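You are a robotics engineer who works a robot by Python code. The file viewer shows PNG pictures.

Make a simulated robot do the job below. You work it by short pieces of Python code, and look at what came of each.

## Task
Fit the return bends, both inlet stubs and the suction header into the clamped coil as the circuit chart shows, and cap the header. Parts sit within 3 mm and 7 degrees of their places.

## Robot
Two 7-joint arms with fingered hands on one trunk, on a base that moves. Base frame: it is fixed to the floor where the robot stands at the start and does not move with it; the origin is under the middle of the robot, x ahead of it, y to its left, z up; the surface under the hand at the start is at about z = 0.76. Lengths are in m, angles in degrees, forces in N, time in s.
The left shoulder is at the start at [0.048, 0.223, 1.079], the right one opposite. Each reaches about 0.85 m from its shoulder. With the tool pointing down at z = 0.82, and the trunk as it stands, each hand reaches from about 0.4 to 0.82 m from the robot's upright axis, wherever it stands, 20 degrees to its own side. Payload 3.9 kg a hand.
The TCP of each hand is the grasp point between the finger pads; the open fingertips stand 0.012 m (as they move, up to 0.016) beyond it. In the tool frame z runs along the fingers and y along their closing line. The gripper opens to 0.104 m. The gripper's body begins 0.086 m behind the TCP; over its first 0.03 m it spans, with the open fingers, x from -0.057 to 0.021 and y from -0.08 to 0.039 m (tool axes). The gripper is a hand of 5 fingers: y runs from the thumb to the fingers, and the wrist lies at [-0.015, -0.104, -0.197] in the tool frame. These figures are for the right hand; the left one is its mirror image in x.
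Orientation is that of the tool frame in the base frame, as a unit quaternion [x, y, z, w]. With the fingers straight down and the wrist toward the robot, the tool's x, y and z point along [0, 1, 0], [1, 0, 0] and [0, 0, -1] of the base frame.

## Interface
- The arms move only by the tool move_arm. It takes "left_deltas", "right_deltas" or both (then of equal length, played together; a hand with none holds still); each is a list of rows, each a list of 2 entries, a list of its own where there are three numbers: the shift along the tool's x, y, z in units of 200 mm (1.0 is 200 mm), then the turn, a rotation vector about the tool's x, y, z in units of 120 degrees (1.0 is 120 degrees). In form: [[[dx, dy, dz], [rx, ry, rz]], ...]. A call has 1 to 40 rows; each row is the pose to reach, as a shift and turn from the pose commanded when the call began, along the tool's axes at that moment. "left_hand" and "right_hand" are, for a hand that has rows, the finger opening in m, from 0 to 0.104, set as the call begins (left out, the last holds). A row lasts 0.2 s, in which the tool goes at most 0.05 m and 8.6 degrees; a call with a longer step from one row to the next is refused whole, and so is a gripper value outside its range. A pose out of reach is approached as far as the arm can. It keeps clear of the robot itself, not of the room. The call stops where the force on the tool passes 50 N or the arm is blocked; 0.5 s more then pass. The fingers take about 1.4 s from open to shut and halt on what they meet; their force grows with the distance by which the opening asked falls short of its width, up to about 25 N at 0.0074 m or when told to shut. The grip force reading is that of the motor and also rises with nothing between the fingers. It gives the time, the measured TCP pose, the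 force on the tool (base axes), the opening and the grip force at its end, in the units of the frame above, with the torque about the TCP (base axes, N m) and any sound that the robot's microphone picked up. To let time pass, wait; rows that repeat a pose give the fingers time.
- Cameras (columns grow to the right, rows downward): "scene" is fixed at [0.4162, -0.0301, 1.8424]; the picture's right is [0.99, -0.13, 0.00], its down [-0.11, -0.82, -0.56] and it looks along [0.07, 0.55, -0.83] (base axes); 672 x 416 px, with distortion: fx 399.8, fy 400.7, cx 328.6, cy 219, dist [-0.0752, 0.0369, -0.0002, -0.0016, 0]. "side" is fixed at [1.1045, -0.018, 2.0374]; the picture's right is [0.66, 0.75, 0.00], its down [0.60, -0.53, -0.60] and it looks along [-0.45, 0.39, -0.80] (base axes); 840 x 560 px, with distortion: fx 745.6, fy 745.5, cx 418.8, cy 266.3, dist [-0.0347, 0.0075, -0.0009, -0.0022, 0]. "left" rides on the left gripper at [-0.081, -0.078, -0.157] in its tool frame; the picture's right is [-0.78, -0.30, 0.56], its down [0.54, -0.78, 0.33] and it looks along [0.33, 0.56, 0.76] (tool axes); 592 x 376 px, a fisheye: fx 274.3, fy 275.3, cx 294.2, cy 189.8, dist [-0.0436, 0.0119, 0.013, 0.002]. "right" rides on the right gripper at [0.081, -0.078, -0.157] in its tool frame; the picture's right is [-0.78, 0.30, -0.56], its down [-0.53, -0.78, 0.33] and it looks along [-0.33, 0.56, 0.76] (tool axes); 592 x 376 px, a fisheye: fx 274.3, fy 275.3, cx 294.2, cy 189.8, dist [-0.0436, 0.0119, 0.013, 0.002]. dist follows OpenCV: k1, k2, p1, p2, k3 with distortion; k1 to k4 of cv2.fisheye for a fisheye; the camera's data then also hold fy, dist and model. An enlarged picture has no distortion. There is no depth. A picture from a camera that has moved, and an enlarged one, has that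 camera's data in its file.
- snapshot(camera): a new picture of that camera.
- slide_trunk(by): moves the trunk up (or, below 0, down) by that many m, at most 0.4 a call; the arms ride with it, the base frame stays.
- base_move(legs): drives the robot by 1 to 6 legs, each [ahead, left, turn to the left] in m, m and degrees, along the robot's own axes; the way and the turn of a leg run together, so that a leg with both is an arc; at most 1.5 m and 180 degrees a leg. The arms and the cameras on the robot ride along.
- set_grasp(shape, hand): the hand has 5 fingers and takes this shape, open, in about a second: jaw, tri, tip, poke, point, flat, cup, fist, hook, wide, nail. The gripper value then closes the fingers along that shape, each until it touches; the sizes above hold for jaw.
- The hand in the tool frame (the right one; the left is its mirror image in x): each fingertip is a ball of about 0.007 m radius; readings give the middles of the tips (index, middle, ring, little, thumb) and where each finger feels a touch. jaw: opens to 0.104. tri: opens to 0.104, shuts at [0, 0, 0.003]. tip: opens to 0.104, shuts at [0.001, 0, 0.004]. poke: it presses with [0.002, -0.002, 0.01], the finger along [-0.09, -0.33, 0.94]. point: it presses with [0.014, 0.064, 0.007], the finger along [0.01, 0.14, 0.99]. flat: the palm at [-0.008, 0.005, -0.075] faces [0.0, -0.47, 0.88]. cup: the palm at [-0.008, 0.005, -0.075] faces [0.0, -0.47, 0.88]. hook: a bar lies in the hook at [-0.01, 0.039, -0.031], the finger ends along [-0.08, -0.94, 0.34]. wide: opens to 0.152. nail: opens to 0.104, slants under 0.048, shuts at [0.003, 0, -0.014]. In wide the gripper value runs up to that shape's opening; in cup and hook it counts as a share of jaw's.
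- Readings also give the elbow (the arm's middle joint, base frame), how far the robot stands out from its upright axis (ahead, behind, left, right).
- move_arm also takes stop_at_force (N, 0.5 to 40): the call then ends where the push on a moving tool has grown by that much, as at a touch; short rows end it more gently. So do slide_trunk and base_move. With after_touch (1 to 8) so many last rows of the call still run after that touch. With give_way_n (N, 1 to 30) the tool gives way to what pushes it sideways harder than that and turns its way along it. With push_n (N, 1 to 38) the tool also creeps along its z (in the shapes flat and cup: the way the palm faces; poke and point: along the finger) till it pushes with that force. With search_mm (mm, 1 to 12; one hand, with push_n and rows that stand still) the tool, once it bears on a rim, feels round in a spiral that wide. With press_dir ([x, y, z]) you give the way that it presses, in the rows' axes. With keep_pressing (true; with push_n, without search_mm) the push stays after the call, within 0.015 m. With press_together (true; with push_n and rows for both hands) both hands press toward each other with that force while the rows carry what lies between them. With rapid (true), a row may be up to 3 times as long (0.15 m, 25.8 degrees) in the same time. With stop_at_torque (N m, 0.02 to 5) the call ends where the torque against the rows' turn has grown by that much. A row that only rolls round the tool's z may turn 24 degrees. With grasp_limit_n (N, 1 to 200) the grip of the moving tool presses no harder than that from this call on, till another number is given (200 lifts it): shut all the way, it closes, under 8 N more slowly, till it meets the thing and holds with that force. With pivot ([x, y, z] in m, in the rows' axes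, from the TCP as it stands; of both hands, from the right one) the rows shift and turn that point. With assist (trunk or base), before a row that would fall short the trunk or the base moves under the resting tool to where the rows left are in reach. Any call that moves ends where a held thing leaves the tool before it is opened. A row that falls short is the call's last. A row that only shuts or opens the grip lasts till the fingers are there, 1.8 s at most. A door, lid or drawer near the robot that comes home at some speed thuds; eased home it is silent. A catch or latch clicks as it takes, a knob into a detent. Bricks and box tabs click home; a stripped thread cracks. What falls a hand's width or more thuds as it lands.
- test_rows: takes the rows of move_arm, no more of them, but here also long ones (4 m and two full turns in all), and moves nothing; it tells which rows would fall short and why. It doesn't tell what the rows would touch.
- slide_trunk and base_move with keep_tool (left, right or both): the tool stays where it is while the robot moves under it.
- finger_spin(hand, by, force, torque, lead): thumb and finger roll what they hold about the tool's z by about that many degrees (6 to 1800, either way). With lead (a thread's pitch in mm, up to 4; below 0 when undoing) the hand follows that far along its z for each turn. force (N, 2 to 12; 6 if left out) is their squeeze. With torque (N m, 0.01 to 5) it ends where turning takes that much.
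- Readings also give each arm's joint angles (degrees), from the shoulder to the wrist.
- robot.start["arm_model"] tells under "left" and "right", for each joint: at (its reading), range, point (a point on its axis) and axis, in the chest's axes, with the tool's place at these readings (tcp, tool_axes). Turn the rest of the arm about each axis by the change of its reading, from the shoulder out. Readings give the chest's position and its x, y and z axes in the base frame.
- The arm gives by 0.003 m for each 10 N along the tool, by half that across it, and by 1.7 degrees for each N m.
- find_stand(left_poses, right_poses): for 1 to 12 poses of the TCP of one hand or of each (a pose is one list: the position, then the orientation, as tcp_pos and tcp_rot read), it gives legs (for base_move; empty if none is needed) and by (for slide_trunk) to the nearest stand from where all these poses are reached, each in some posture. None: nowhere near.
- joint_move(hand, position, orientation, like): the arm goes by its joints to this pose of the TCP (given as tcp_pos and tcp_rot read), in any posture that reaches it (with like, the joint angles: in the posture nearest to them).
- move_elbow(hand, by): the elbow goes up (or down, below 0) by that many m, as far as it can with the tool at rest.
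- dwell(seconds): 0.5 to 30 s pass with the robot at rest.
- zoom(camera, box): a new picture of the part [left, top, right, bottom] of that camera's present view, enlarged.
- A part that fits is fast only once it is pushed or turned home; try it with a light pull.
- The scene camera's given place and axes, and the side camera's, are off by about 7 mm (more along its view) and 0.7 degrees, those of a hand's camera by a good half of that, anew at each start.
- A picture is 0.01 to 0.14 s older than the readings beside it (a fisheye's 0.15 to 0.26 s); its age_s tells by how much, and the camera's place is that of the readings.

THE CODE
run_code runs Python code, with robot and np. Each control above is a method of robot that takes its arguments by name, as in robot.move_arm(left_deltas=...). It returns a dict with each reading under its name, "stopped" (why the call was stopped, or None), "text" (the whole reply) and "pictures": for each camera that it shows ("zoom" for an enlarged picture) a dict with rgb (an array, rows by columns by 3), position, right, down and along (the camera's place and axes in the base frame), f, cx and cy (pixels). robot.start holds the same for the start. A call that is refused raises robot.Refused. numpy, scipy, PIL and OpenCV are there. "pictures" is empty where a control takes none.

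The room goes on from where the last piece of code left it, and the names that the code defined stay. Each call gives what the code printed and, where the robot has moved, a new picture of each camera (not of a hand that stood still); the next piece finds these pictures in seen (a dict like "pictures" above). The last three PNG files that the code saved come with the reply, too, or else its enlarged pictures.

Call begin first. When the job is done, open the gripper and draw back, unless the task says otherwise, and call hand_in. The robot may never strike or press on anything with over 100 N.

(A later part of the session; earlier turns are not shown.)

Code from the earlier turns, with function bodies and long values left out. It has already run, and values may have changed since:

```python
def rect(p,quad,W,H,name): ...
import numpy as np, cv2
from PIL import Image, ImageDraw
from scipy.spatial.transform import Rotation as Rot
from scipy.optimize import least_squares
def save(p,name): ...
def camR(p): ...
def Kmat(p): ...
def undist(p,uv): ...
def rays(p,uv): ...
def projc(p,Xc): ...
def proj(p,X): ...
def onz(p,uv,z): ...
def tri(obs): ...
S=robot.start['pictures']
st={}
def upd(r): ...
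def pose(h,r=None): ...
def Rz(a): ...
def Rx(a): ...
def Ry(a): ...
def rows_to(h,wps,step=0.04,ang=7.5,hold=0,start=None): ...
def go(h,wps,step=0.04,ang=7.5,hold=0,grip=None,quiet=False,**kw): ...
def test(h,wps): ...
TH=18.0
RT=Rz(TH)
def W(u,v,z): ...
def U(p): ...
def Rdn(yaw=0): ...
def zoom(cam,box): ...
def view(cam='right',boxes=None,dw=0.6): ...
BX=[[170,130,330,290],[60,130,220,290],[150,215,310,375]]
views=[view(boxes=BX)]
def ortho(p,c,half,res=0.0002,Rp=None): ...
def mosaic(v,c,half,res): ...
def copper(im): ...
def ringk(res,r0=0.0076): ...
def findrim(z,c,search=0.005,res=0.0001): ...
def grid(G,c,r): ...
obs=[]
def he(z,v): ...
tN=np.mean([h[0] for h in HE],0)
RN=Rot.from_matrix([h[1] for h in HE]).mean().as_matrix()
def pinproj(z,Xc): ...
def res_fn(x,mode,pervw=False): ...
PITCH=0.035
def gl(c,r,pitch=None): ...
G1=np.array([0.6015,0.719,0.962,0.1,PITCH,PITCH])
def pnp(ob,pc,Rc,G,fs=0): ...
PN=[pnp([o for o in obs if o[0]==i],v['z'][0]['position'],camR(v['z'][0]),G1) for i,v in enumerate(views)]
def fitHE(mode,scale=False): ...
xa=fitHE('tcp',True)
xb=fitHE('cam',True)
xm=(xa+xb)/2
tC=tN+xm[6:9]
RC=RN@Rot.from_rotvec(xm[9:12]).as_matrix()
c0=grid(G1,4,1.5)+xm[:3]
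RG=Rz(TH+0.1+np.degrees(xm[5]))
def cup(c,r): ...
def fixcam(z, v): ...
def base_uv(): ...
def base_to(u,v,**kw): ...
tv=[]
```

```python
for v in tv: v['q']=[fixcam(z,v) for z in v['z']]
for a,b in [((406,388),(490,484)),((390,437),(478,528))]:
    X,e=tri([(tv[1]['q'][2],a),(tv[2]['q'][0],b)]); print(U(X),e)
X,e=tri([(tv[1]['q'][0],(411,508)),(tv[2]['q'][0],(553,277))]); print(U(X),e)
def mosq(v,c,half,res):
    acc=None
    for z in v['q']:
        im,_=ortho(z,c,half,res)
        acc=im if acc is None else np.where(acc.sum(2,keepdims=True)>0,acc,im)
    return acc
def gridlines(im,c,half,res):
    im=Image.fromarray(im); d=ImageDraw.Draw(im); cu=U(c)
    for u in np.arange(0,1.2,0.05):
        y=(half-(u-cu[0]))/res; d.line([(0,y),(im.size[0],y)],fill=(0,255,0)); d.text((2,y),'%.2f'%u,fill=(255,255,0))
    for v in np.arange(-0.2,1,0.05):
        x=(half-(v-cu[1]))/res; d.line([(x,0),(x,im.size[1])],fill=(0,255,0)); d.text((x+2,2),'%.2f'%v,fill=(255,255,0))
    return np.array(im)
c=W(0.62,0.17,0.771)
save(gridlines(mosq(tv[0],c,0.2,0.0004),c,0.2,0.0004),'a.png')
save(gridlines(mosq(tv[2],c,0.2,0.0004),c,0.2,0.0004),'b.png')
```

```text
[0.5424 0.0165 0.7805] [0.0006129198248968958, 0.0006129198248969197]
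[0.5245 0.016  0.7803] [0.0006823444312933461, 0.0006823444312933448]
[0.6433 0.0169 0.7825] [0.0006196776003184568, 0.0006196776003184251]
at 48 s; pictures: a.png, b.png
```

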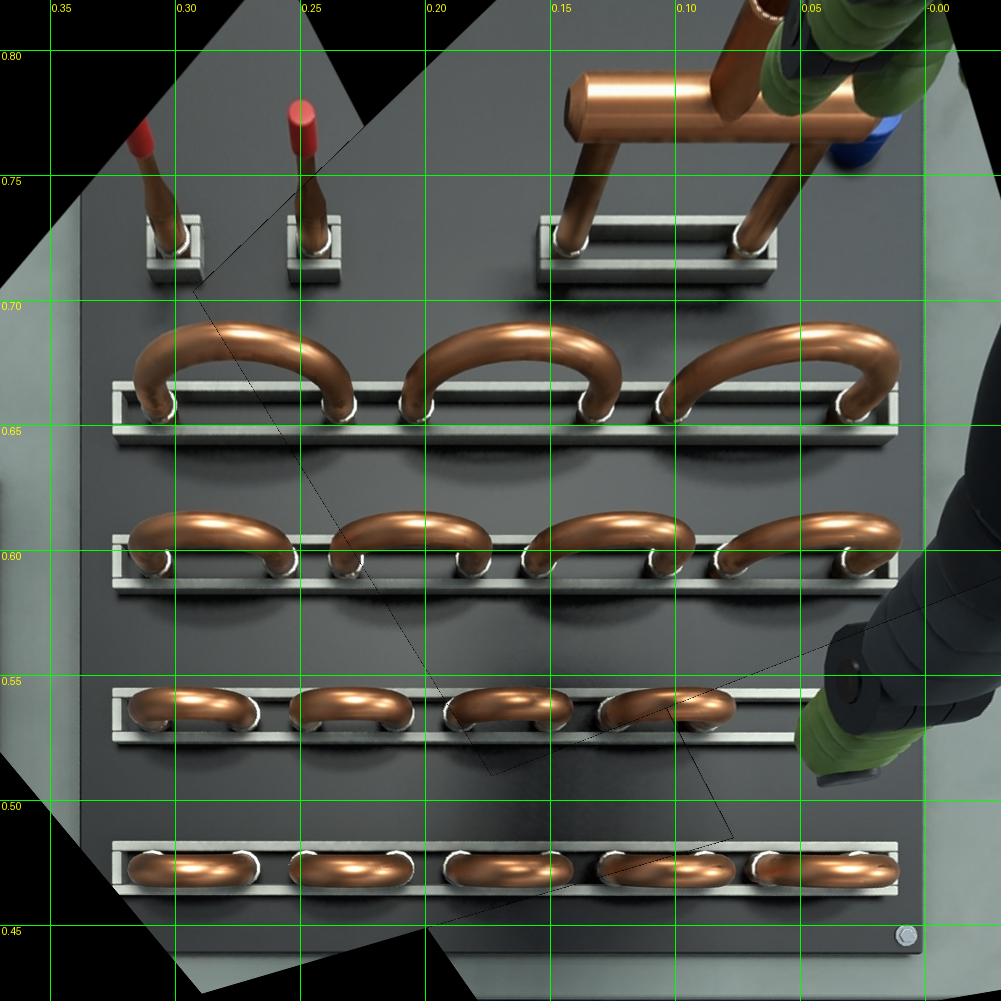

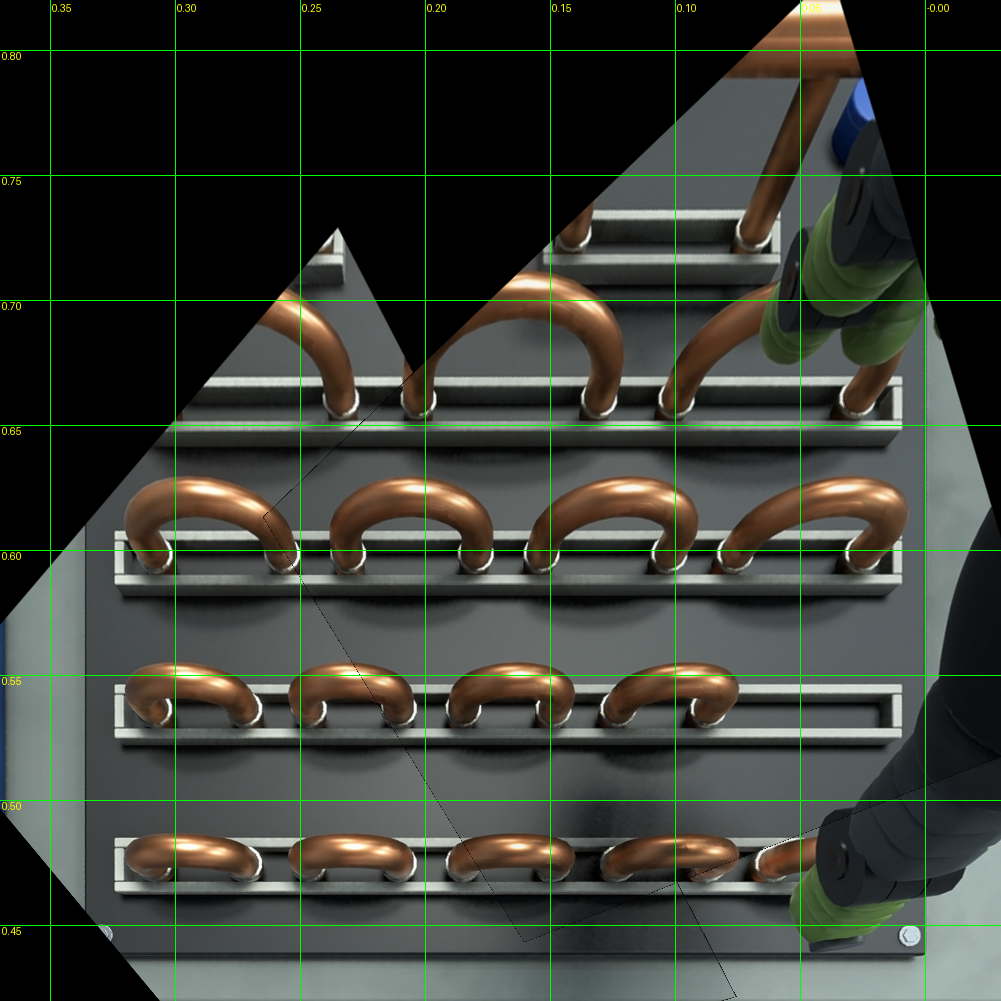

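```python
lib3=r'''
def cmask(rgb):
    f=cv2.GaussianBlur(rgb.astype(np.float32),(0,0),0.7)
    return (f[...,0]-np.maximum(f[...,1],f[...,2])*1.0)/(f.sum(2)+30)
def bend_line(s,h,b,zlo=0.002,n=25,nl=3):
    a=np.linspace(0,np.pi,n)
    P=np.c_[s/2*np.cos(a),0*a,h+b*np.sin(a)]; T=np.c_[-s/2*np.sin(a),0*a,b*np.cos(a)]
    zl=np.linspace(zlo,h,nl,endpoint=False)
    P=np.vstack([np.c_[np.full(nl,s/2),0*zl,zl],P,np.c_[np.full(nl,-s/2),0*zl,zl[::-1]]])
    T=np.vstack([np.tile([0,0,1.],(nl,1)),T,np.tile([0,0,-1.],(nl,1))])
    return P,T/np.linalg.norm(T,axis=1,keepdims=True)
def sil(z,P,T,r):
    o=z['position']; d=P-o; dp=d-(d*T).sum(1,keepdims=True)*T; L=np.linalg.norm(dp,axis=1,keepdims=True); e=dp/L
    n=np.cross(T,e); r=np.broadcast_to(np.reshape(r,(-1,1)),L.shape); k=r/L
    S=np.vstack([P+r*(sg*n*np.sqrt(1-k**2)-e*k) for sg in(1,-1)])
    return S,np.vstack([n,-n]),np.r_[(L[:,0]/np.linalg.norm(d,axis=1)),(L[:,0]/np.linalg.norm(d,axis=1))]
def pj(z,X):
    if '_R' not in z or z.get('_k') is not z['right']: z['_R']=camR(z); z['_k']=z['right']
    Xc=(np.reshape(X,(-1,3))-z['position'])@z['_R']
    return np.c_[z['f']*Xc[:,0]/Xc[:,2]+z['cx'],z['f']*Xc[:,1]/Xc[:,2]+z['cy']]
def samp(im,uv):
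    return cv2.remap(im,uv[...,0].astype(np.float32),uv[...,1].astype(np.float32),cv2.INTER_LINEAR,borderMode=cv2.BORDER_REPLICATE)
def edges(z,S,N,ok,rng,thr=0.035):
    if '_m' not in z:
        f=cv2.GaussianBlur(z['rgb'].astype(np.float32),(0,0),0.6); z['_f']=f
        z['_m']=cmask(z['rgb'])
    uv=pj(z,S); n2=pj(z,S+N*0.0005)-uv; sc=np.linalg.norm(n2,axis=1)/0.0005; n2/=np.linalg.norm(n2,axis=1,keepdims=True)
    H,Wd=z['_m'].shape; dt=0.00005
    t=np.arange(-rng-0.001,rng+0.001,dt); Q=uv[:,None]+n2[:,None]*(t[None,:,None]*sc[:,None,None])
    M=samp(z['_m'],Q); F=samp(z['_f'],Q)
    GR=(F[...,1]-np.maximum(F[...,0],F[...,2]))/(F.sum(2)+30)
    out=[]; w=int(0.0008/dt)
    for i in range(len(S)):
        if not ok[i] or Q[i].min()<1 or Q[i,:,0].max()>Wd-2 or Q[i,:,1].max()>H-2: continue
        m=M[i]>thr; best=None
        for j in np.nonzero(m[:-1]&~m[1:])[0]:
            if j<w or j>len(t)-w-2: continue
            if m[j-w:j].mean()<0.9 or m[j+1:j+1+w].mean()>0.1: continue
            if best is None or abs(t[j])<abs(t[best]): best=j
        if best is None: continue
        j=best
        if GR[i,j+3:j+w].mean()>0.045: continue   # finger pad in front or behind
        k=int(0.0005/dt); g=np.linalg.norm(F[i,j-k+2:j+k+2]-F[i,j-k-2:j+k-2],axis=1)
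        if len(g)==2*k and g.max()>6:
            ww=np.clip(g-0.5*g.max(),0,None); tj=(t[j-k:j+k]*ww).sum()/ww.sum()
        else: tj=t[j]
        out.append((i,uv[i]+n2[i]*tj*sc[i],n2[i],sc[i]))
    return out
def fit_sil(model,x0,pics,sig,rngs=(0.004,0.002,0.001,0.0007),xprior=None,fs=0.15,thr=0.035,minsin=0.35):
    # model(x,z)->P,T,r in world ; sig: prior sigmas
    x=np.array(x0,float); xp=np.array(x0 if xprior is None else xprior,float); sig=np.array(sig,float)
    for rng in rngs:
        E=[]
        for z in pics:
            S,N,sn=sil(z,*model(x,z)); e=edges(z,S,N,sn>minsin,rng,thr)
            E.append((np.array([a[0] for a in e],int),np.array([a[1] for a in e]).reshape(-1,2),np.array([a[2] for a in e]).reshape(-1,2),np.array([a[3] for a in e])))
        def f(y,raw=False):
            xx=xp+y*sig; out=[]
            for z,(I,uv,n2,sc) in zip(pics,E):
                if len(I)==0: continue
                S,N,_=sil(z,*model(xx,z)); out.append(((pj(z,S[I])-uv)*n2).sum(1)/sc*1000)
            out=np.concatenate(out) if out else np.zeros(0)
            if raw: return out
            c=max(fs,rng*200); out=np.sign(out)*np.sqrt(c*c*np.log1p((out/c)**2))
            return np.r_[out/0.25,y]
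        s=least_squares(f,(x-xp)/sig); x=xp+s.x*sig
    e=f(s.x,True); cov=np.linalg.inv(s.jac.T@s.jac)
    return x,dict(n=len(e),med=float(np.median(np.abs(e))) if len(e) else 9,inl=int((np.abs(e)<0.3).sum()),sd=np.sqrt(np.diag(cov))*sig,E=E,cov=cov*np.outer(sig,sig))
def draw_sil(z,PTr,E=None,im=None):
    im=z['rgb'].copy() if im is None else im
    S,N,_=sil(z,*PTr)
    for p in pj(z,S):
        if np.abs(p).max()<5000: cv2.circle(im,(int(p[0]*8),int(p[1]*8)),10,(0,255,0),-1,cv2.LINE_AA,3)
    if E is not None:
        for p in E[1]: cv2.circle(im,(int(p[0]*8),int(p[1]*8)),8,(255,0,255),-1,cv2.LINE_AA,3)
    return im
'''
open('lib3.py','w').write(lib3); exec(lib3)
RP0=RT@np.array([[0,1,0],[-1,0,0],[0,0,1.]]).T   # part x = +v, part y = -u, z up
SP={'S':0.035,'M':0.035*2**.5,'L':0.07}
tray={}
for i,v in enumerate([0.287,0.227,0.167,0.107,0.047]): tray['S%d'%i]=(0.474,v)
for i,v in enumerate([0.287,0.227,0.167,0.107]): tray['S%d'%(i+5)]=(0.534,v)
for i,v in enumerate([0.279,0.204,0.129,0.055]): tray['M%d'%i]=(0.594,v)
for i,v in enumerate([0.27,0.168,0.068]): tray['L%d'%i]=(0.654,v)
pics=[z for v in tv for z in v['q']]
def mk(k):
    def model(x,z):
        P,T=bend_line(SP[k],x[6],x[7]); R=RP0@Rot.from_rotvec(x[3:6]).as_matrix()
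        return W(*x[:3])+P@R.T,T@R.T,x[8]
    return model
fits={}
for n,(u,v) in tray.items():
    k=n[0]
    x,info=fit_sil(mk(k),[u,v,0.779,0,0,0,0.008,SP[k]/2,0.0055],pics,[.003,.003,1e-5,.03,.003,.02,.005,.005,.001],rngs=(0.006,0.004,0.002,0.0015),fs=0.4)
    fits[n]=x; print(n,np.round(x[:3],4),np.round(np.degrees(x[3:6]),1),np.round(x[6:]*1000,1),'top',round(x[2]+x[6]+x[7],4),info['n'],round(info['med'],2))
z=tv[2]['q'][0]; im=z['rgb'].copy()
for n,x in fits.items(): im=draw_sil(z,mk(n[0])(x,z),im=im)
save(cv2.resize(im,None,fx=1.6,fy=1.6),'a.png')
```

```text
S0 [0.4737 0.288  0.779 ] [-1.2  0.  -0.1] [10.3 18.5  6. ] top 0.8078 71 0.12
S1 [0.4731 0.228  0.779 ] [ 0.3 -0.   0.2] [11.  17.6  5.9] top 0.8076 102 0.07
S2 [0.4729 0.1684 0.779 ] [ 1.   0.  -0.1] [ 9.3 18.9  6.1] top 0.8072 170 0.15
S3 [0.4726 0.1088 0.779 ] [0.8 0.  0.3] [13.2 16.3  5.9] top 0.8085 146 0.12
<string>:15: RuntimeWarning: invalid value encountered in sqrt
S4 [0.4726 0.0491 0.779 ] [0.9 0.  0.2] [12.1 19.3  5.9] top 0.8105 84 0.21
S5 [0.5328 0.2878 0.779 ] [ 1.5 -0.  -1. ] [11.6 16.5  5.9] top 0.8071 94 0.11
S6 [0.5327 0.228  0.779 ] [ 1. -0. -1.] [12.2 16.8  6. ] top 0.808 179 0.15
S7 [0.5335 0.1681 0.779 ] [-1.  -0.  -1.2] [ 8.7 20.5  6.1] top 0.8082 275 0.22
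S8 [0.5335 0.1079 0.779 ] [-1.4  0.1 -0.3] [11.9 18.1  6. ] top 0.809 214 0.2
M0 [0.5923 0.2801 0.779 ] [ 0.5 -0.1 -0.7] [12.3 25.6  5.9] top 0.8169 150 0.15
M1 [0.5925 0.2054 0.779 ] [-0.2 -0.1 -0.8] [12.  26.3  5.9] top 0.8173 270 0.13
M2 [0.5935 0.1305 0.779 ] [-2.   0.1 -1. ] [11.  27.8  5.9] top 0.8178 241 0.17
M3 [0.5937 0.0555 0.779 ] [-2.3  0.1 -1.1] [ 9.8 28.7  5.8] top 0.8175 230 0.17
L0 [0.6538 0.2691 0.779 ] [-4.3 -0.1  0.6] [11.2 42.8  5.8] top 0.833 156 0.13
L1 [0.6535 0.1691 0.779 ] [-3.2  0.1 -0.6] [11.6 39.7  5.8] top 0.8302 210 0.25
L2 [0.6532 0.069  0.779 ] [-2.1  0.2 -0.6] [ 8.1 41.8  5.8] top 0.8289 260 0.26
at 48 s; pictures: a.png
```

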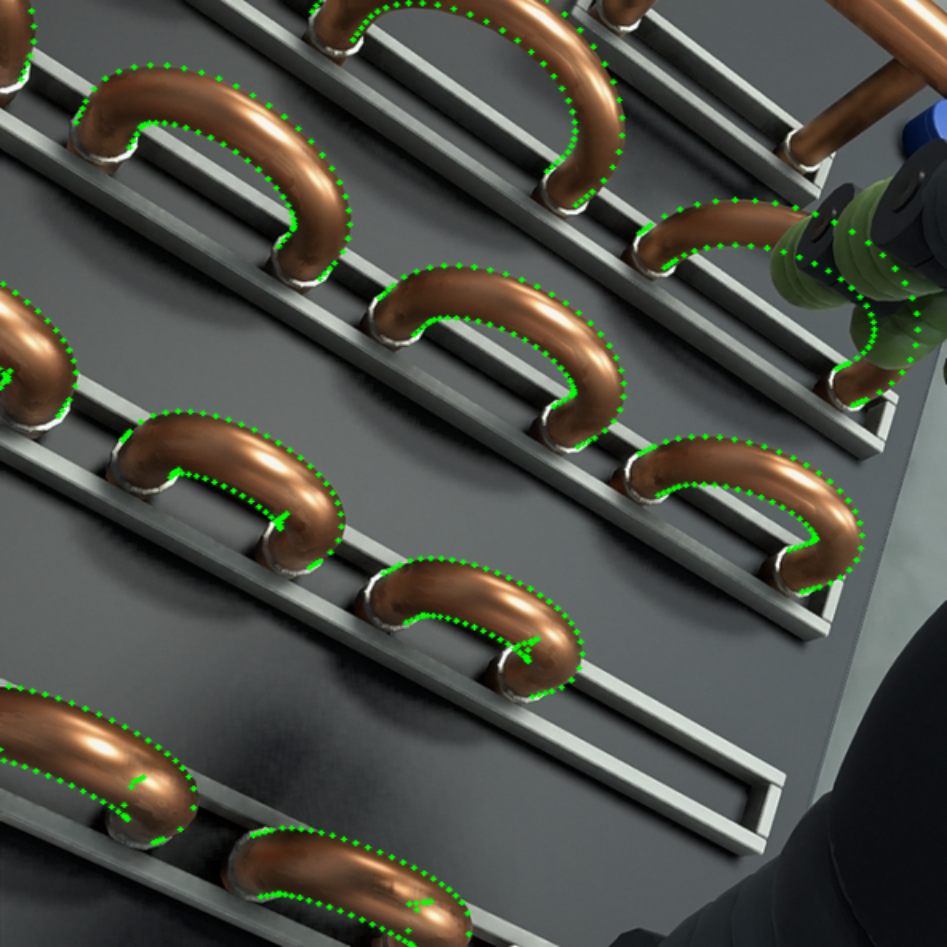

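```python
def grip(w,h='right',n=1,**kw):
    return upd(robot.move_arm(**{h+'_deltas':[[[0,0,0],[0,0,0]]]*n,h+'_hand':w},**kw))
ims=[]
for sh in('tip','nail','tri'):
    upd(robot.set_grasp(shape=sh,hand='right'))
    for w in(0.04,0.025,0.012):
        r=grip(w); upd(robot.dwell(seconds=0.5))
        print(sh,w,st['right_gripper_width'],st['right_grip_force'],np.round(np.array(st['right_fingertips'])*1000,1).tolist())
    a=zoom('right',[240,150,400,310])['rgb']
    q=proj(S['side'],pose('right')[0])[0]
    b=zoom('side',[q[0]-70,q[1]-80,q[0]+70,q[1]+30])['rgb']
    ims.append(np.hstack([cv2.resize(a,(450,450)),cv2.resize(b,(670,450))]))
save(np.vstack(ims),'a.png')
```

```text
tip 0.04 0.0405 0.0 [[0.4, 27.3, 3.5], [-9.0, -4.1, -46.6], [-25.1, -6.9, -55.6], [-37.4, -7.9, -62.2], [0.3, -28.1, 2.8]]
tip 0.025 0.0262 0.0 [[-0.1, 19.8, 4.6], [-9.0, -4.1, -46.6], [-25.1, -6.9, -55.6], [-36.6, -7.6, -61.2], [-0.2, -20.7, 3.4]]
tip 0.012 0.0121 0.2 [[0.7, 11.7, 3.7], [-9.3, -4.0, -47.2], [-24.6, -7.3, -56.2], [-36.8, -7.7, -62.2], [0.1, -13.5, 2.9]]
nail 0.04 0.0407 0.1 [[1.3, 26.5, -14.1], [-9.3, -4.0, -47.2], [-24.6, -7.3, -56.2], [-36.8, -7.7, -62.2], [2.4, -28.3, -15.3]]
nail 0.025 0.0256 0.1 [[1.4, 20.2, -14.3], [-9.3, -4.0, -47.2], [-24.6, -7.3, -56.2], [-36.8, -7.7, -62.2], [2.1, -21.0, -14.9]]
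nail 0.012 0.0118 0.0 [[3.4, 13.1, -14.0], [-9.3, -4.0, -47.2], [-25.1, -6.7, -55.1], [-35.8, -8.2, -61.5], [2.6, -14.7, -14.3]]
tri 0.04 0.0374 0.0 [[8.3, 27.3, 4.3], [-9.5, 27.1, 3.9], [-25.1, -6.7, -55.1], [-35.8, -8.2, -61.5], [-0.2, -27.7, 3.0]]
tri 0.025 0.0241 0.1 [[8.6, 18.8, 3.7], [-8.6, 20.5, 3.5], [-25.1, -6.7, -55.1], [-35.8, -8.2, -61.5], [-0.4, -21.1, 3.3]]
tri 0.012 0.0116 0.0 [[9.2, 13.2, 3.7], [-8.1, 12.4, 4.2], [-25.4, -7.0, -55.4], [-37.2, -7.7, -62.5], [0.1, -12.7, 3.2]]
at 68 s; pictures: scene, right, side, a.png
```

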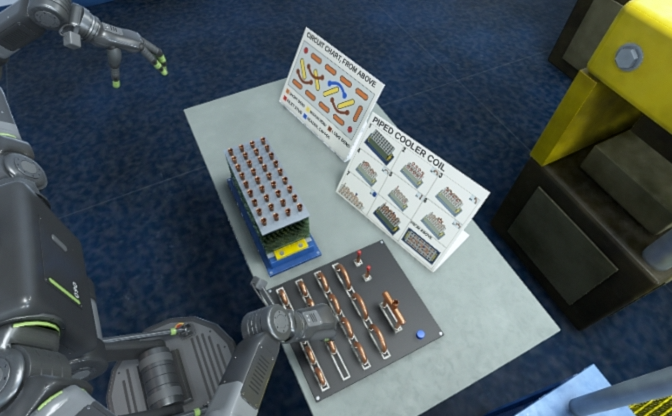

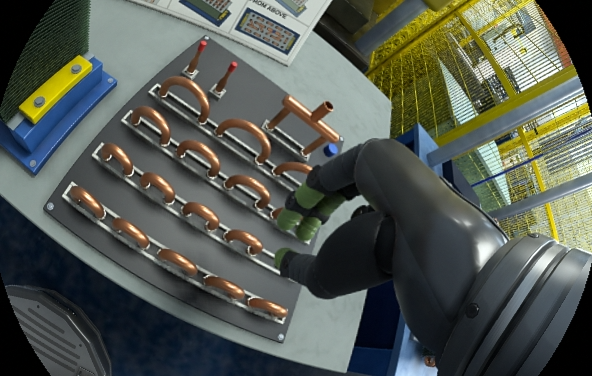

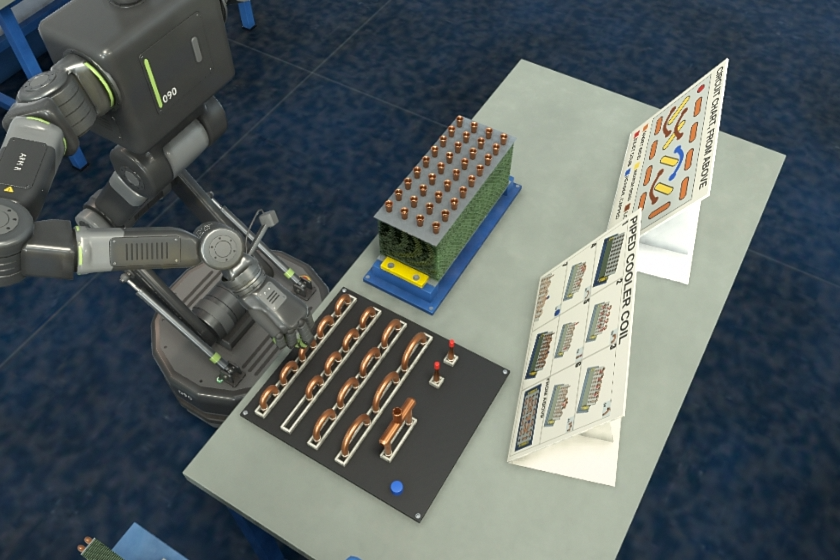

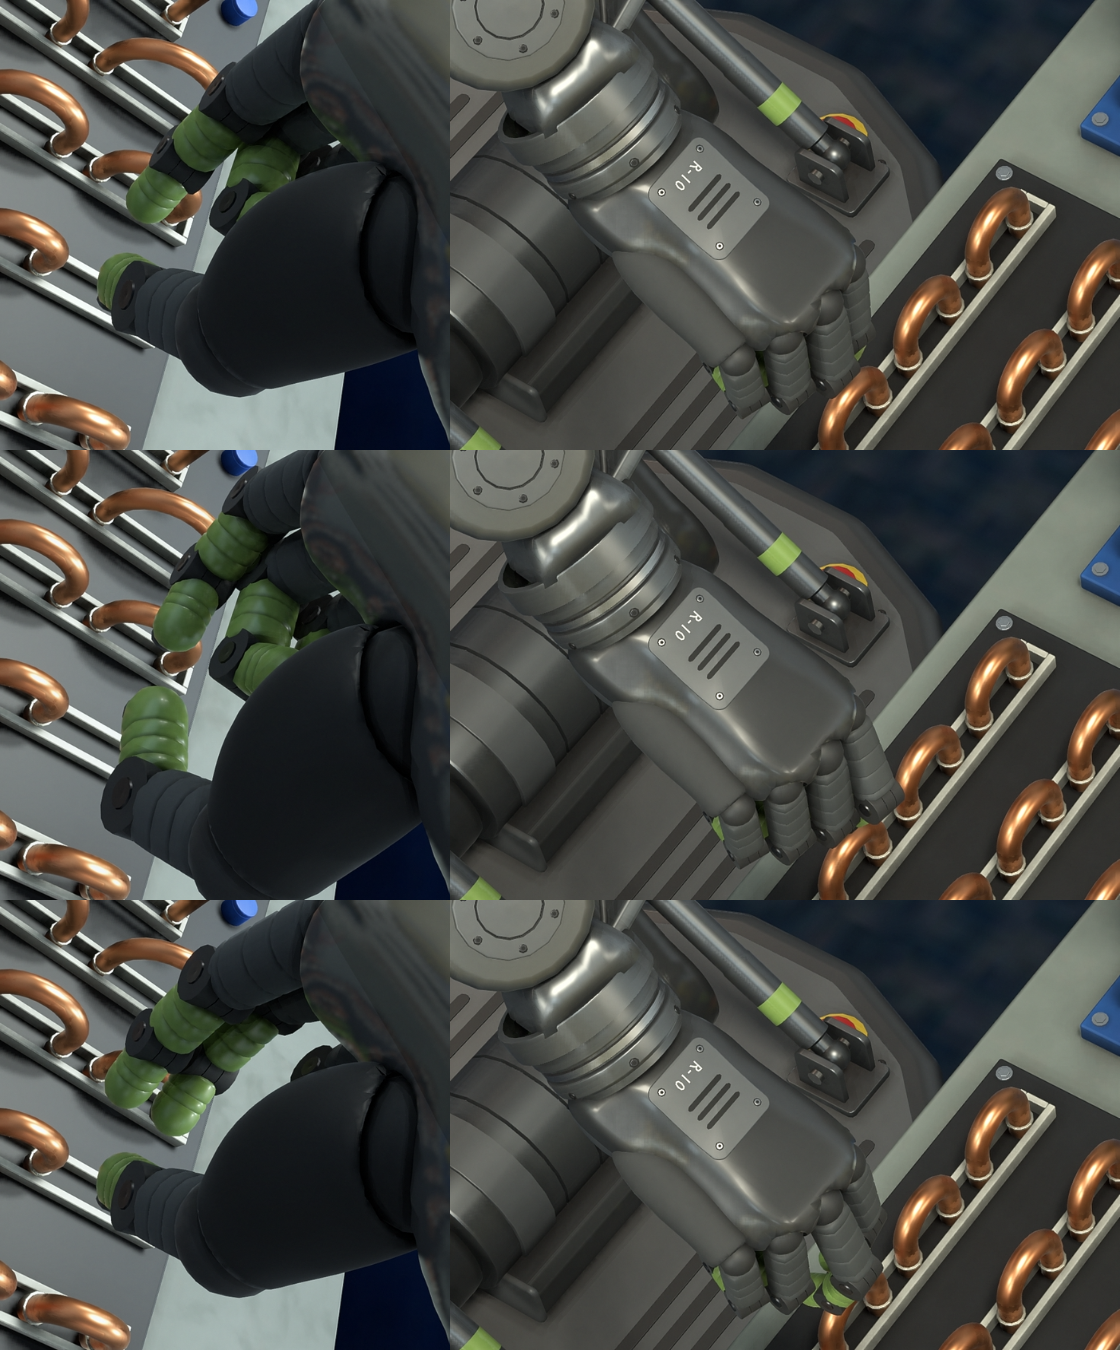

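```python
SH={'S':(0.035,0.0115,0.0175),'M':(0.035*2**.5,0.0135,0.02475),'L':(0.07,0.0165,0.035)}
RT_=0.006
def rel(dp=(0,0,0),rv=(0,0,0),h='right',step=0.02,ang=5,hold=2,grip_=None,**kw):
    dp=np.array(dp,float); rv=np.array(rv,float)
    n=int(max(1,np.ceil(np.linalg.norm(dp)/step),np.ceil(np.linalg.norm(rv)/ang)))
    rows=[[list(map(float,dp*i/n/0.2)),list(map(float,rv*i/n/120))] for i in range(1,n+1)]; rows+=[rows[-1]]*hold
    a={h+'_deltas':rows}
    if grip_ is not None: a[h+'_hand']=grip_
    r=upd(robot.move_arm(**a,**kw))
    if r['stopped']: print('STOP',r['stopped'])
    return r
def goto(p,R,h='right',via=(),tol=0.0015,**kw):
    r=go(h,list(via)+[(p,R)],hold=2,quiet=True,**kw)
    if r['stopped']: raise RuntimeError('stopped: '+str(r['stopped']))
    q,Q=pose(h)
    if np.linalg.norm(q-p)>0.02: raise RuntimeError('fell short '+str(q-p)+r['text'][:600])
    if np.linalg.norm(q-p)>tol or np.degrees(Rot.from_matrix(Q.T@R).magnitude())>0.5: r=go(h,[(p,R)],hold=2,quiet=True)
    return r
def toolpic(z):
    q=dict(z); q['position']=tC.copy(); q['right'],q['down'],q['along']=RC.T.copy(); q.pop('_R',None); return q
FISH={k:v for k,v in seen['right'].items() if k!='rgb'}
def toolbox(X,half):
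    q=dict(FISH); c=projc(q,(np.reshape(X,(-1,3))-tC)@RC).mean(0)
    return [c[0]-half,c[1]-half,c[0]+half,c[1]+half]
RPT=np.array([[1,0,0],[0,-1,0],[0,0,-1.]])   # part axes in the tool frame
def bendmodel(k,R0=RPT,zlo=0.002):
    P,T=bend_line(*SH[k],zlo=zlo); top=SH[k][1]+SH[k][2]; P=P-[0,0,top]
    def model(x,z=None):
        R=Rot.from_rotvec(x[3:6]).as_matrix()@R0
        return x[:3]+P@R.T,T@R.T,RT_
    return model
def toppos(n):
    x=fits[n]; return W(x[0],x[1],0.779+SH[n[0]][1]+SH[n[0]][2])
grip(0.03)
n='S2'
base_to(0,0.32)
goto(toppos(n)+[0,0,0.04],Rdn(0),via=[(toppos(n)+[0,0,0.10],Rdn(0))])
upd(robot.dwell(seconds=0.5))
p,R=pose('right'); x0=np.r_[R.T@(toppos(n)-p),0,0,0]
z=toolpic(zoom('right',toolbox(x0[:3]+[0,0,0.012],50)))
x,info=fit_sil(bendmodel('S'),x0,[z],[.003,.003,.001,.03,.005,.02])
print(x0*1000,x[:3]*1000,np.degrees(x[3:]),info['n'],info['med'],info['sd']*1000)
save(cv2.resize(draw_sil(z,bendmodel('S')(x),info['E'][0]),None,fx=1.5,fy=1.5),'a.png')
```

```text
base (array([0.0026, 0.3202]), 17.8) None
[ 1.3404 -0.1777 39.1954  0.      0.      0.    ] [ 1.4634  0.6543 39.6481] [-0.4099  0.0086  0.0949] 41 0.0531672013412171 [ 0.4409  0.2977  0.7165 12.2535  4.9429  7.2407]
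at 74 s; pictures: scene, right, left, side, a.png
```

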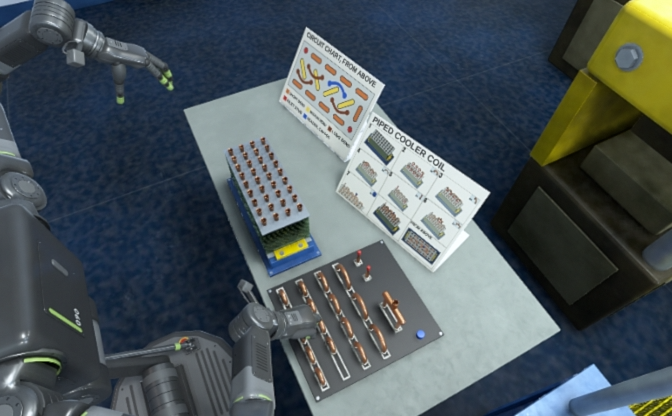

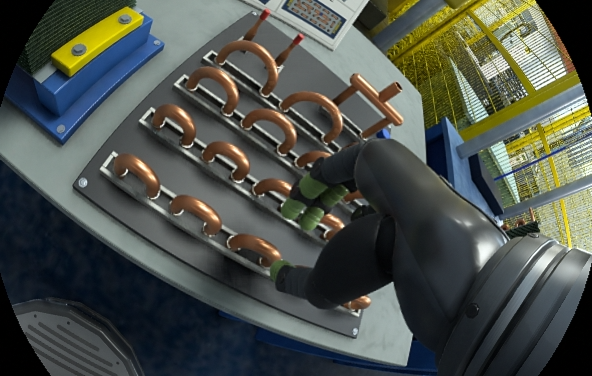

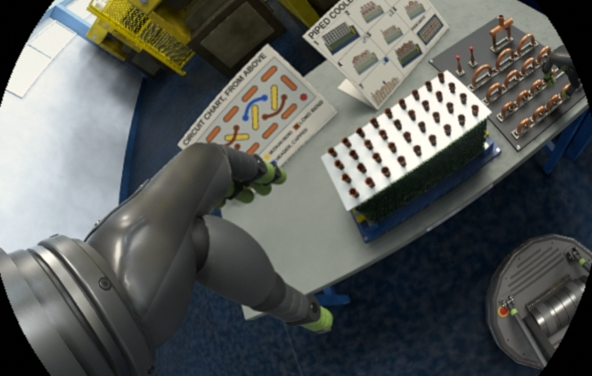

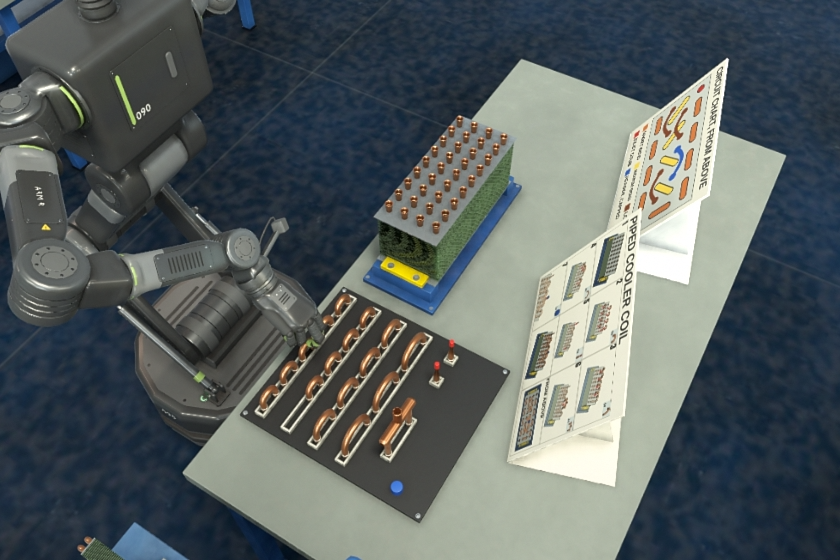

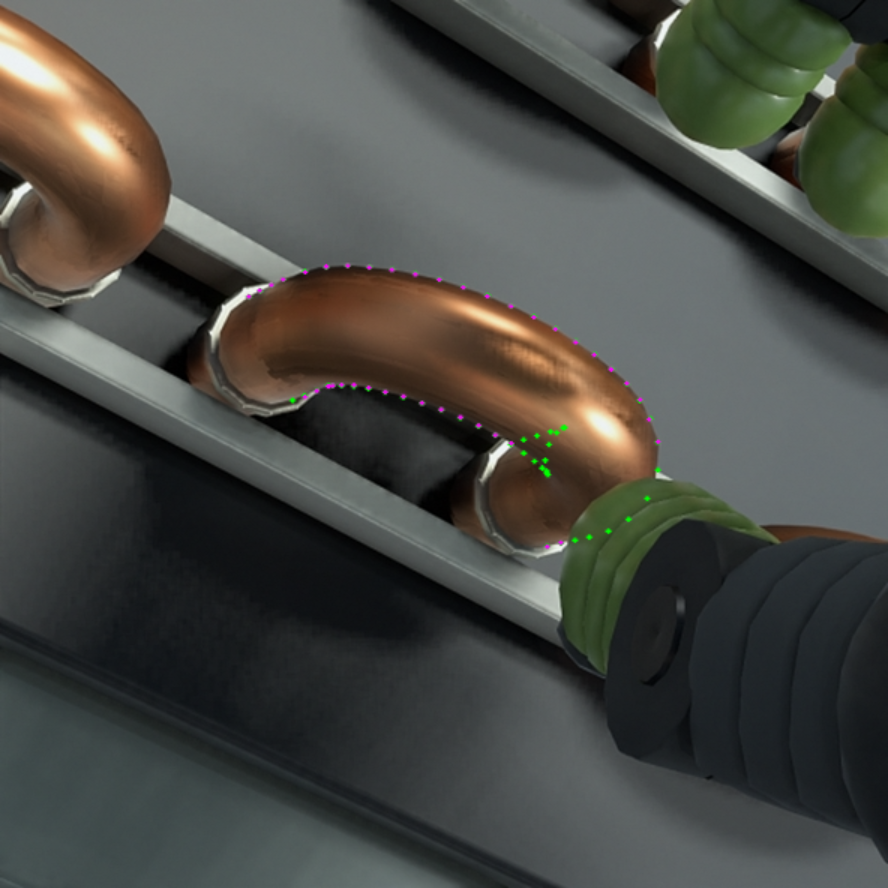

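```python
r=rel(x[:3]-[0,0,0.002],stop_at_force=5)
upd(robot.dwell(seconds=0.5))
def inhand(k,x0,sig=[.002,.002,.002,.05,.05,.03],name=None,half=50,zlo=0.002,**kw):
    z=toolpic(zoom('right',toolbox(np.array(x0[:3])+[0,0,0.015],half)))
    m=bendmodel(k,zlo=zlo); x,info=fit_sil(m,x0,[z],sig,**kw)
    print('in hand',np.round(x[:3]*1000,2),np.round(np.degrees(x[3:]),2),'n',info['n'],'inl',info['inl'],'med',round(info['med'],3),'sd',np.round(info['sd'][:3]*1000,2),np.round(np.degrees(info['sd'][3:]),2))
    im=draw_sil(z,m(x),info['E'][0])
    if name: save(cv2.resize(im,None,fx=1.3,fy=1.3),name)
    return x,info,z,im
xh,*_=inhand('S',[0,0,0.002,0,0,0],sig=[.002,.002,.001,.02,.005,.02],name='a.png')
r=grip(0.0,grasp_limit_n=15); r=upd(robot.dwell(seconds=0.6)); print(r['text'])
xh,*_=inhand('S',xh,name='b.png')
```

```text
in hand [-1.31 -0.12  2.37] [-0.29 -0.01  0.1 ] n 46 inl 44 med 0.066 sd [0.47 0.35 0.68] [0.51 0.28 0.34]
time_s: 78.9
left_tcp_pos: [0.1014, 0.7951, 1.2314]
left_tcp_rot: [0.588, 0.809, -0.001, 0.001]
left_force: [-0.2, 0.1, -1.4]
left_mean force: [-0.22, -0.31, 0.41]
left_torque: [0.01, 0.0, 0.0]
left_gripper_width: 0.1038
left_grip_force: 0.0
left_shape: jaw
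left_fingertips: [[-0.0063, 0.0577, 0.0032], [0.0114, 0.0593, 0.0036], [0.0284, 0.0601, -0.0001], [0.0428, 0.0573, -0.0196], [0.0002, -0.0589, 0.002]]
left_joint angles: [29.1, 104.8, 7.6, 115.9, 102.7, -82.1, 27.2]
left_elbow: [-0.2675, 0.8157, 1.2918]
right_tcp_pos: [0.3968, 0.3086, 0.8102]
right_tcp_rot: [0.587, 0.81, -0.002, 0.001]
right_force: [1.4, 0.1, 0.1]
right_mean force: [0.69, 0.16, -0.38]
right_torque: [0.04, -0.01, -0.03]
right_gripper_width: 0.0095
right_grip_force: 15.1
right_shape: tri
right_fingertips: [[0.0076, 0.0095, 0.0028], [-0.0088, 0.0098, 0.0041], [-0.0248, -0.0062, -0.0638], [-0.0371, -0.0069, -0.0695], [-0.0003, -0.011, 0.002]]
right_touch: [[0.0068, 0.0062, 0.0035], [-0.0087, 0.0053, 0.0026], -, -, [0.0001, -0.0062, 0.0026]]
right_joint angles: [84.2, 37.8, -119.7, 106.9, -150.2, 57.6, -81.7]
right_elbow: [0.3005, 0.0024, 1.1654]
trunk travel left (down, up): [-0.322, 0.069]
robot x, y, heading: [-0.0966, 0.3055, 17.8]
stands out: [0.522, 0.354, 0.614, 0.484]
chest position: [-0.1206, 0.299, 1.2075]
chest axes: [[0.9509, 0.309, -0.0191], [-0.3091, 0.951, -0.0011], [0.0178, 0.0069, 0.9998]]
in hand [-1.96 -0.26  2.49] [-1.02  0.07  1.1 ] n 28 inl 26 med 0.051 sd [0.89 0.62 1.15] [1.1  1.67 0.99]
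at 79 s; pictures: scene, right, side, a.png, b.png
```

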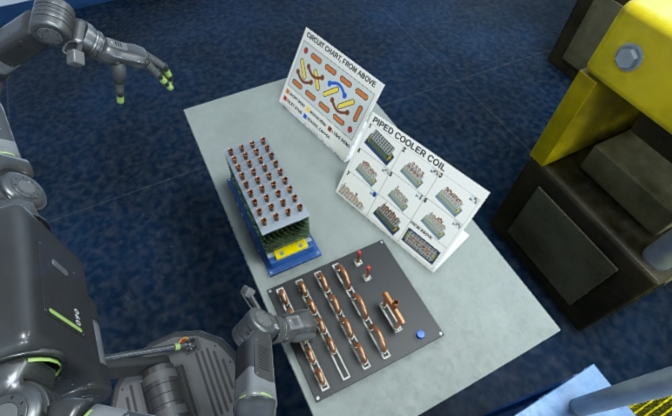

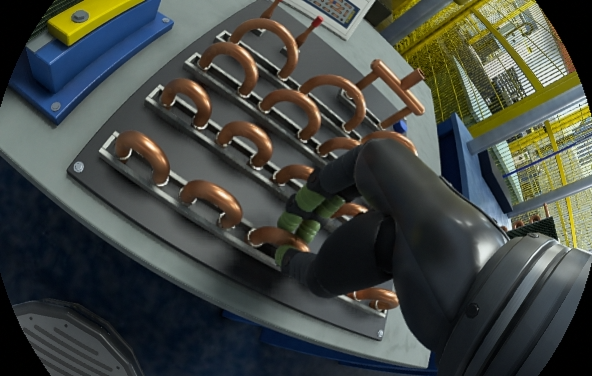

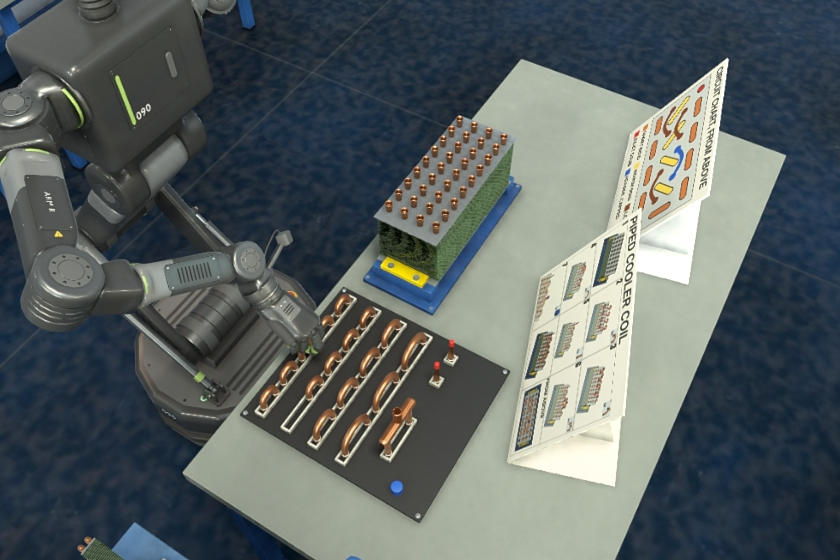

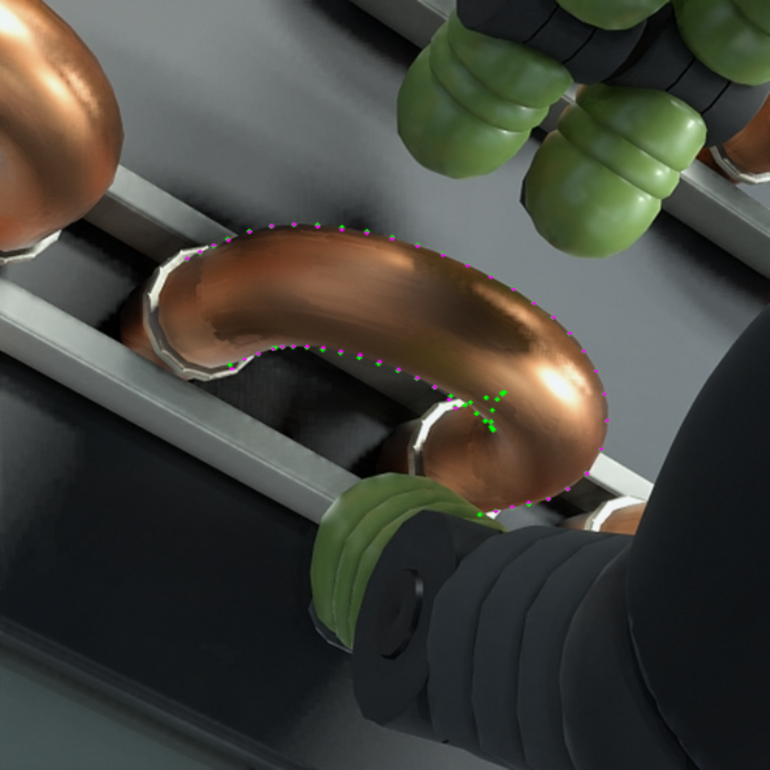

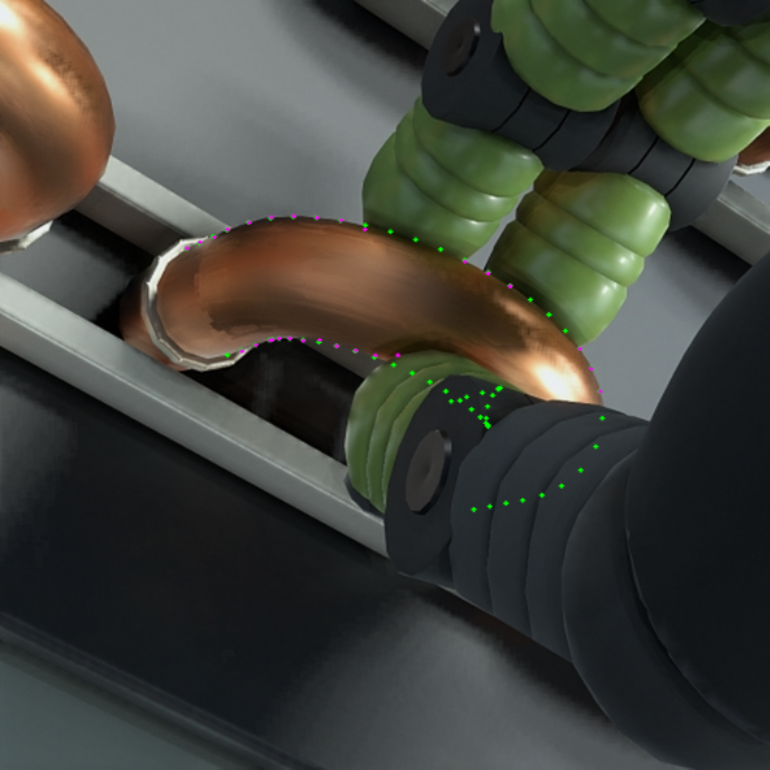

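```python
r=rel([0,0,-0.015],step=0.005); print(r['right_force'])
r=rel([0,0,-0.06]); upd(robot.dwell(seconds=0.5)); print(st['right_mean force'],st['right_gripper_width'],st['right_touch'])
xh,*_=inhand('S',xh,name='a.png')
```

```text
[0.2, -0.5, -1.1]
[0.47, 0.11, 0.09] 0.0085 [[0.0087, 0.0056, 0.0051], [-0.0093, 0.0049, 0.0036], None, None, [0.0005, -0.0058, 0.0035]]
in hand [-2.37 -0.31  2.74] [ 1.04 -0.83  1.31] n 27 inl 25 med 0.029 sd [0.86 0.61 1.15] [1.16 1.58 0.96]
at 82 s; pictures: scene, right, side, a.png
```

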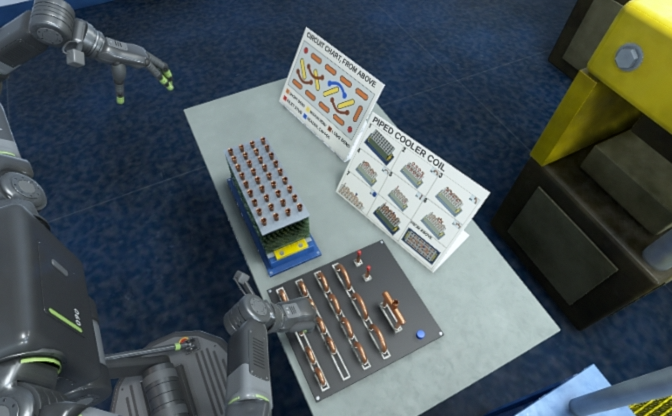

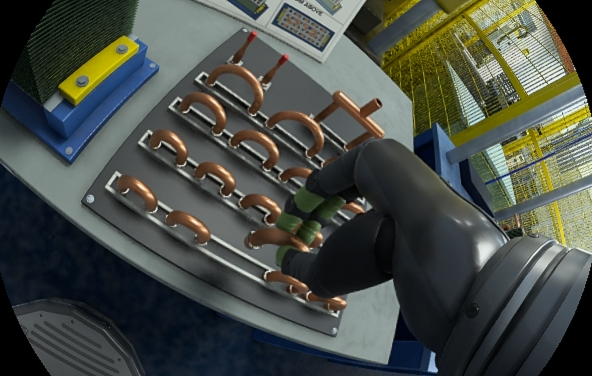

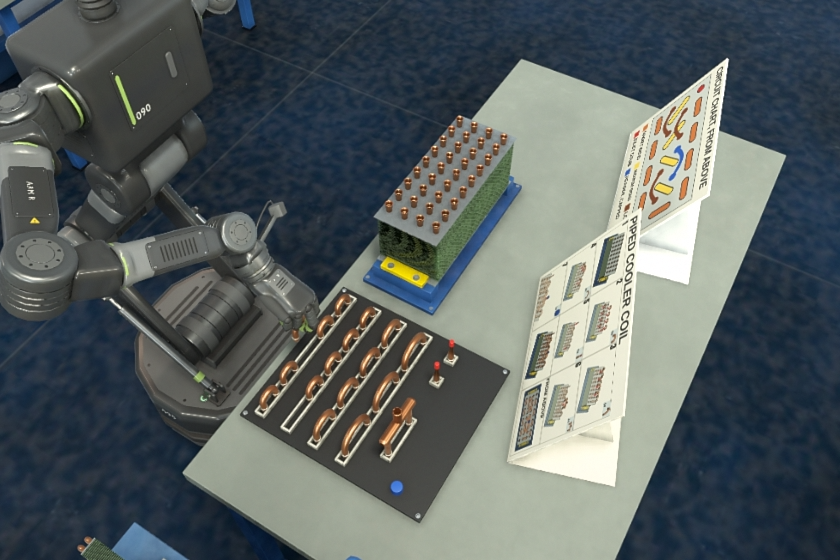

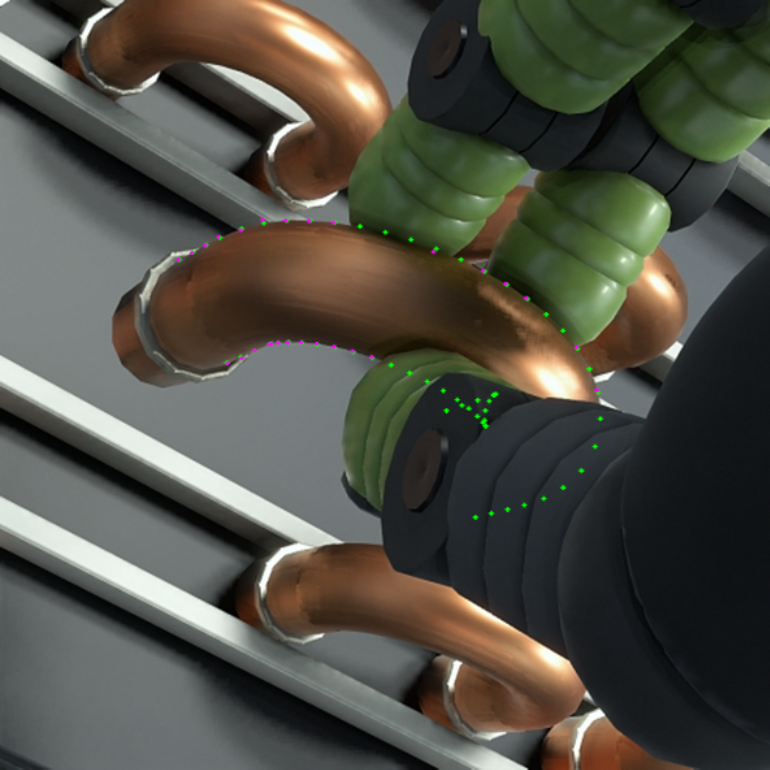

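```python
def up_to(z):
    p,R=pose('right'); return goto(np.r_[p[:2],z],R,tol=0.01)
p,R=pose('right'); pu=U(p)
goto(W(0.53,pu[1],1.09),Rdn(0),via=[(W(pu[0],pu[1],0.93),Rdn(0))],tol=0.01)
tgt=(cup(7,0)+cup(8,0))/2
base_to(0.0,U(tgt)[1]+0.14)
goto(tgt+[0,0,0.07],Rdn(0),via=[(tgt+[0,0,0.12],Rdn(0))])
upd(robot.dwell(seconds=0.5)); print(st['right_joint angles'])
q=proj(S['side'],tgt+[0,0,0.0])[0]; print(q)
zs=zoom('side',[q[0]-70,q[1]-70,q[0]+70,q[1]+25]); save(zs,'a.png')
q=proj(S['scene'],tgt+[0,0,0.0])[0]; print(q)
zc=zoom('scene',[q[0]-56,q[1]-45,q[0]+56,q[1]+25]); save(zc,'b.png')
xh,*_=inhand('S',xh,name='c.png',half=70)
```

```text
base (array([0.0013, 0.5858]), 17.6) None
[106.0, 30.1, -107.6, 86.2, -109.5, 61.0, -115.7]
[437.8406 212.2116]
[302.4795 202.6146]
in hand [-3.26 -0.38  2.99] [ 1.25 -0.83  0.82] n 26 inl 25 med 0.049 sd [0.92 0.61 1.14] [1.18 1.84 1.09]
at 90 s; pictures: scene, right, left, side, a.png, b.png, c.png
```

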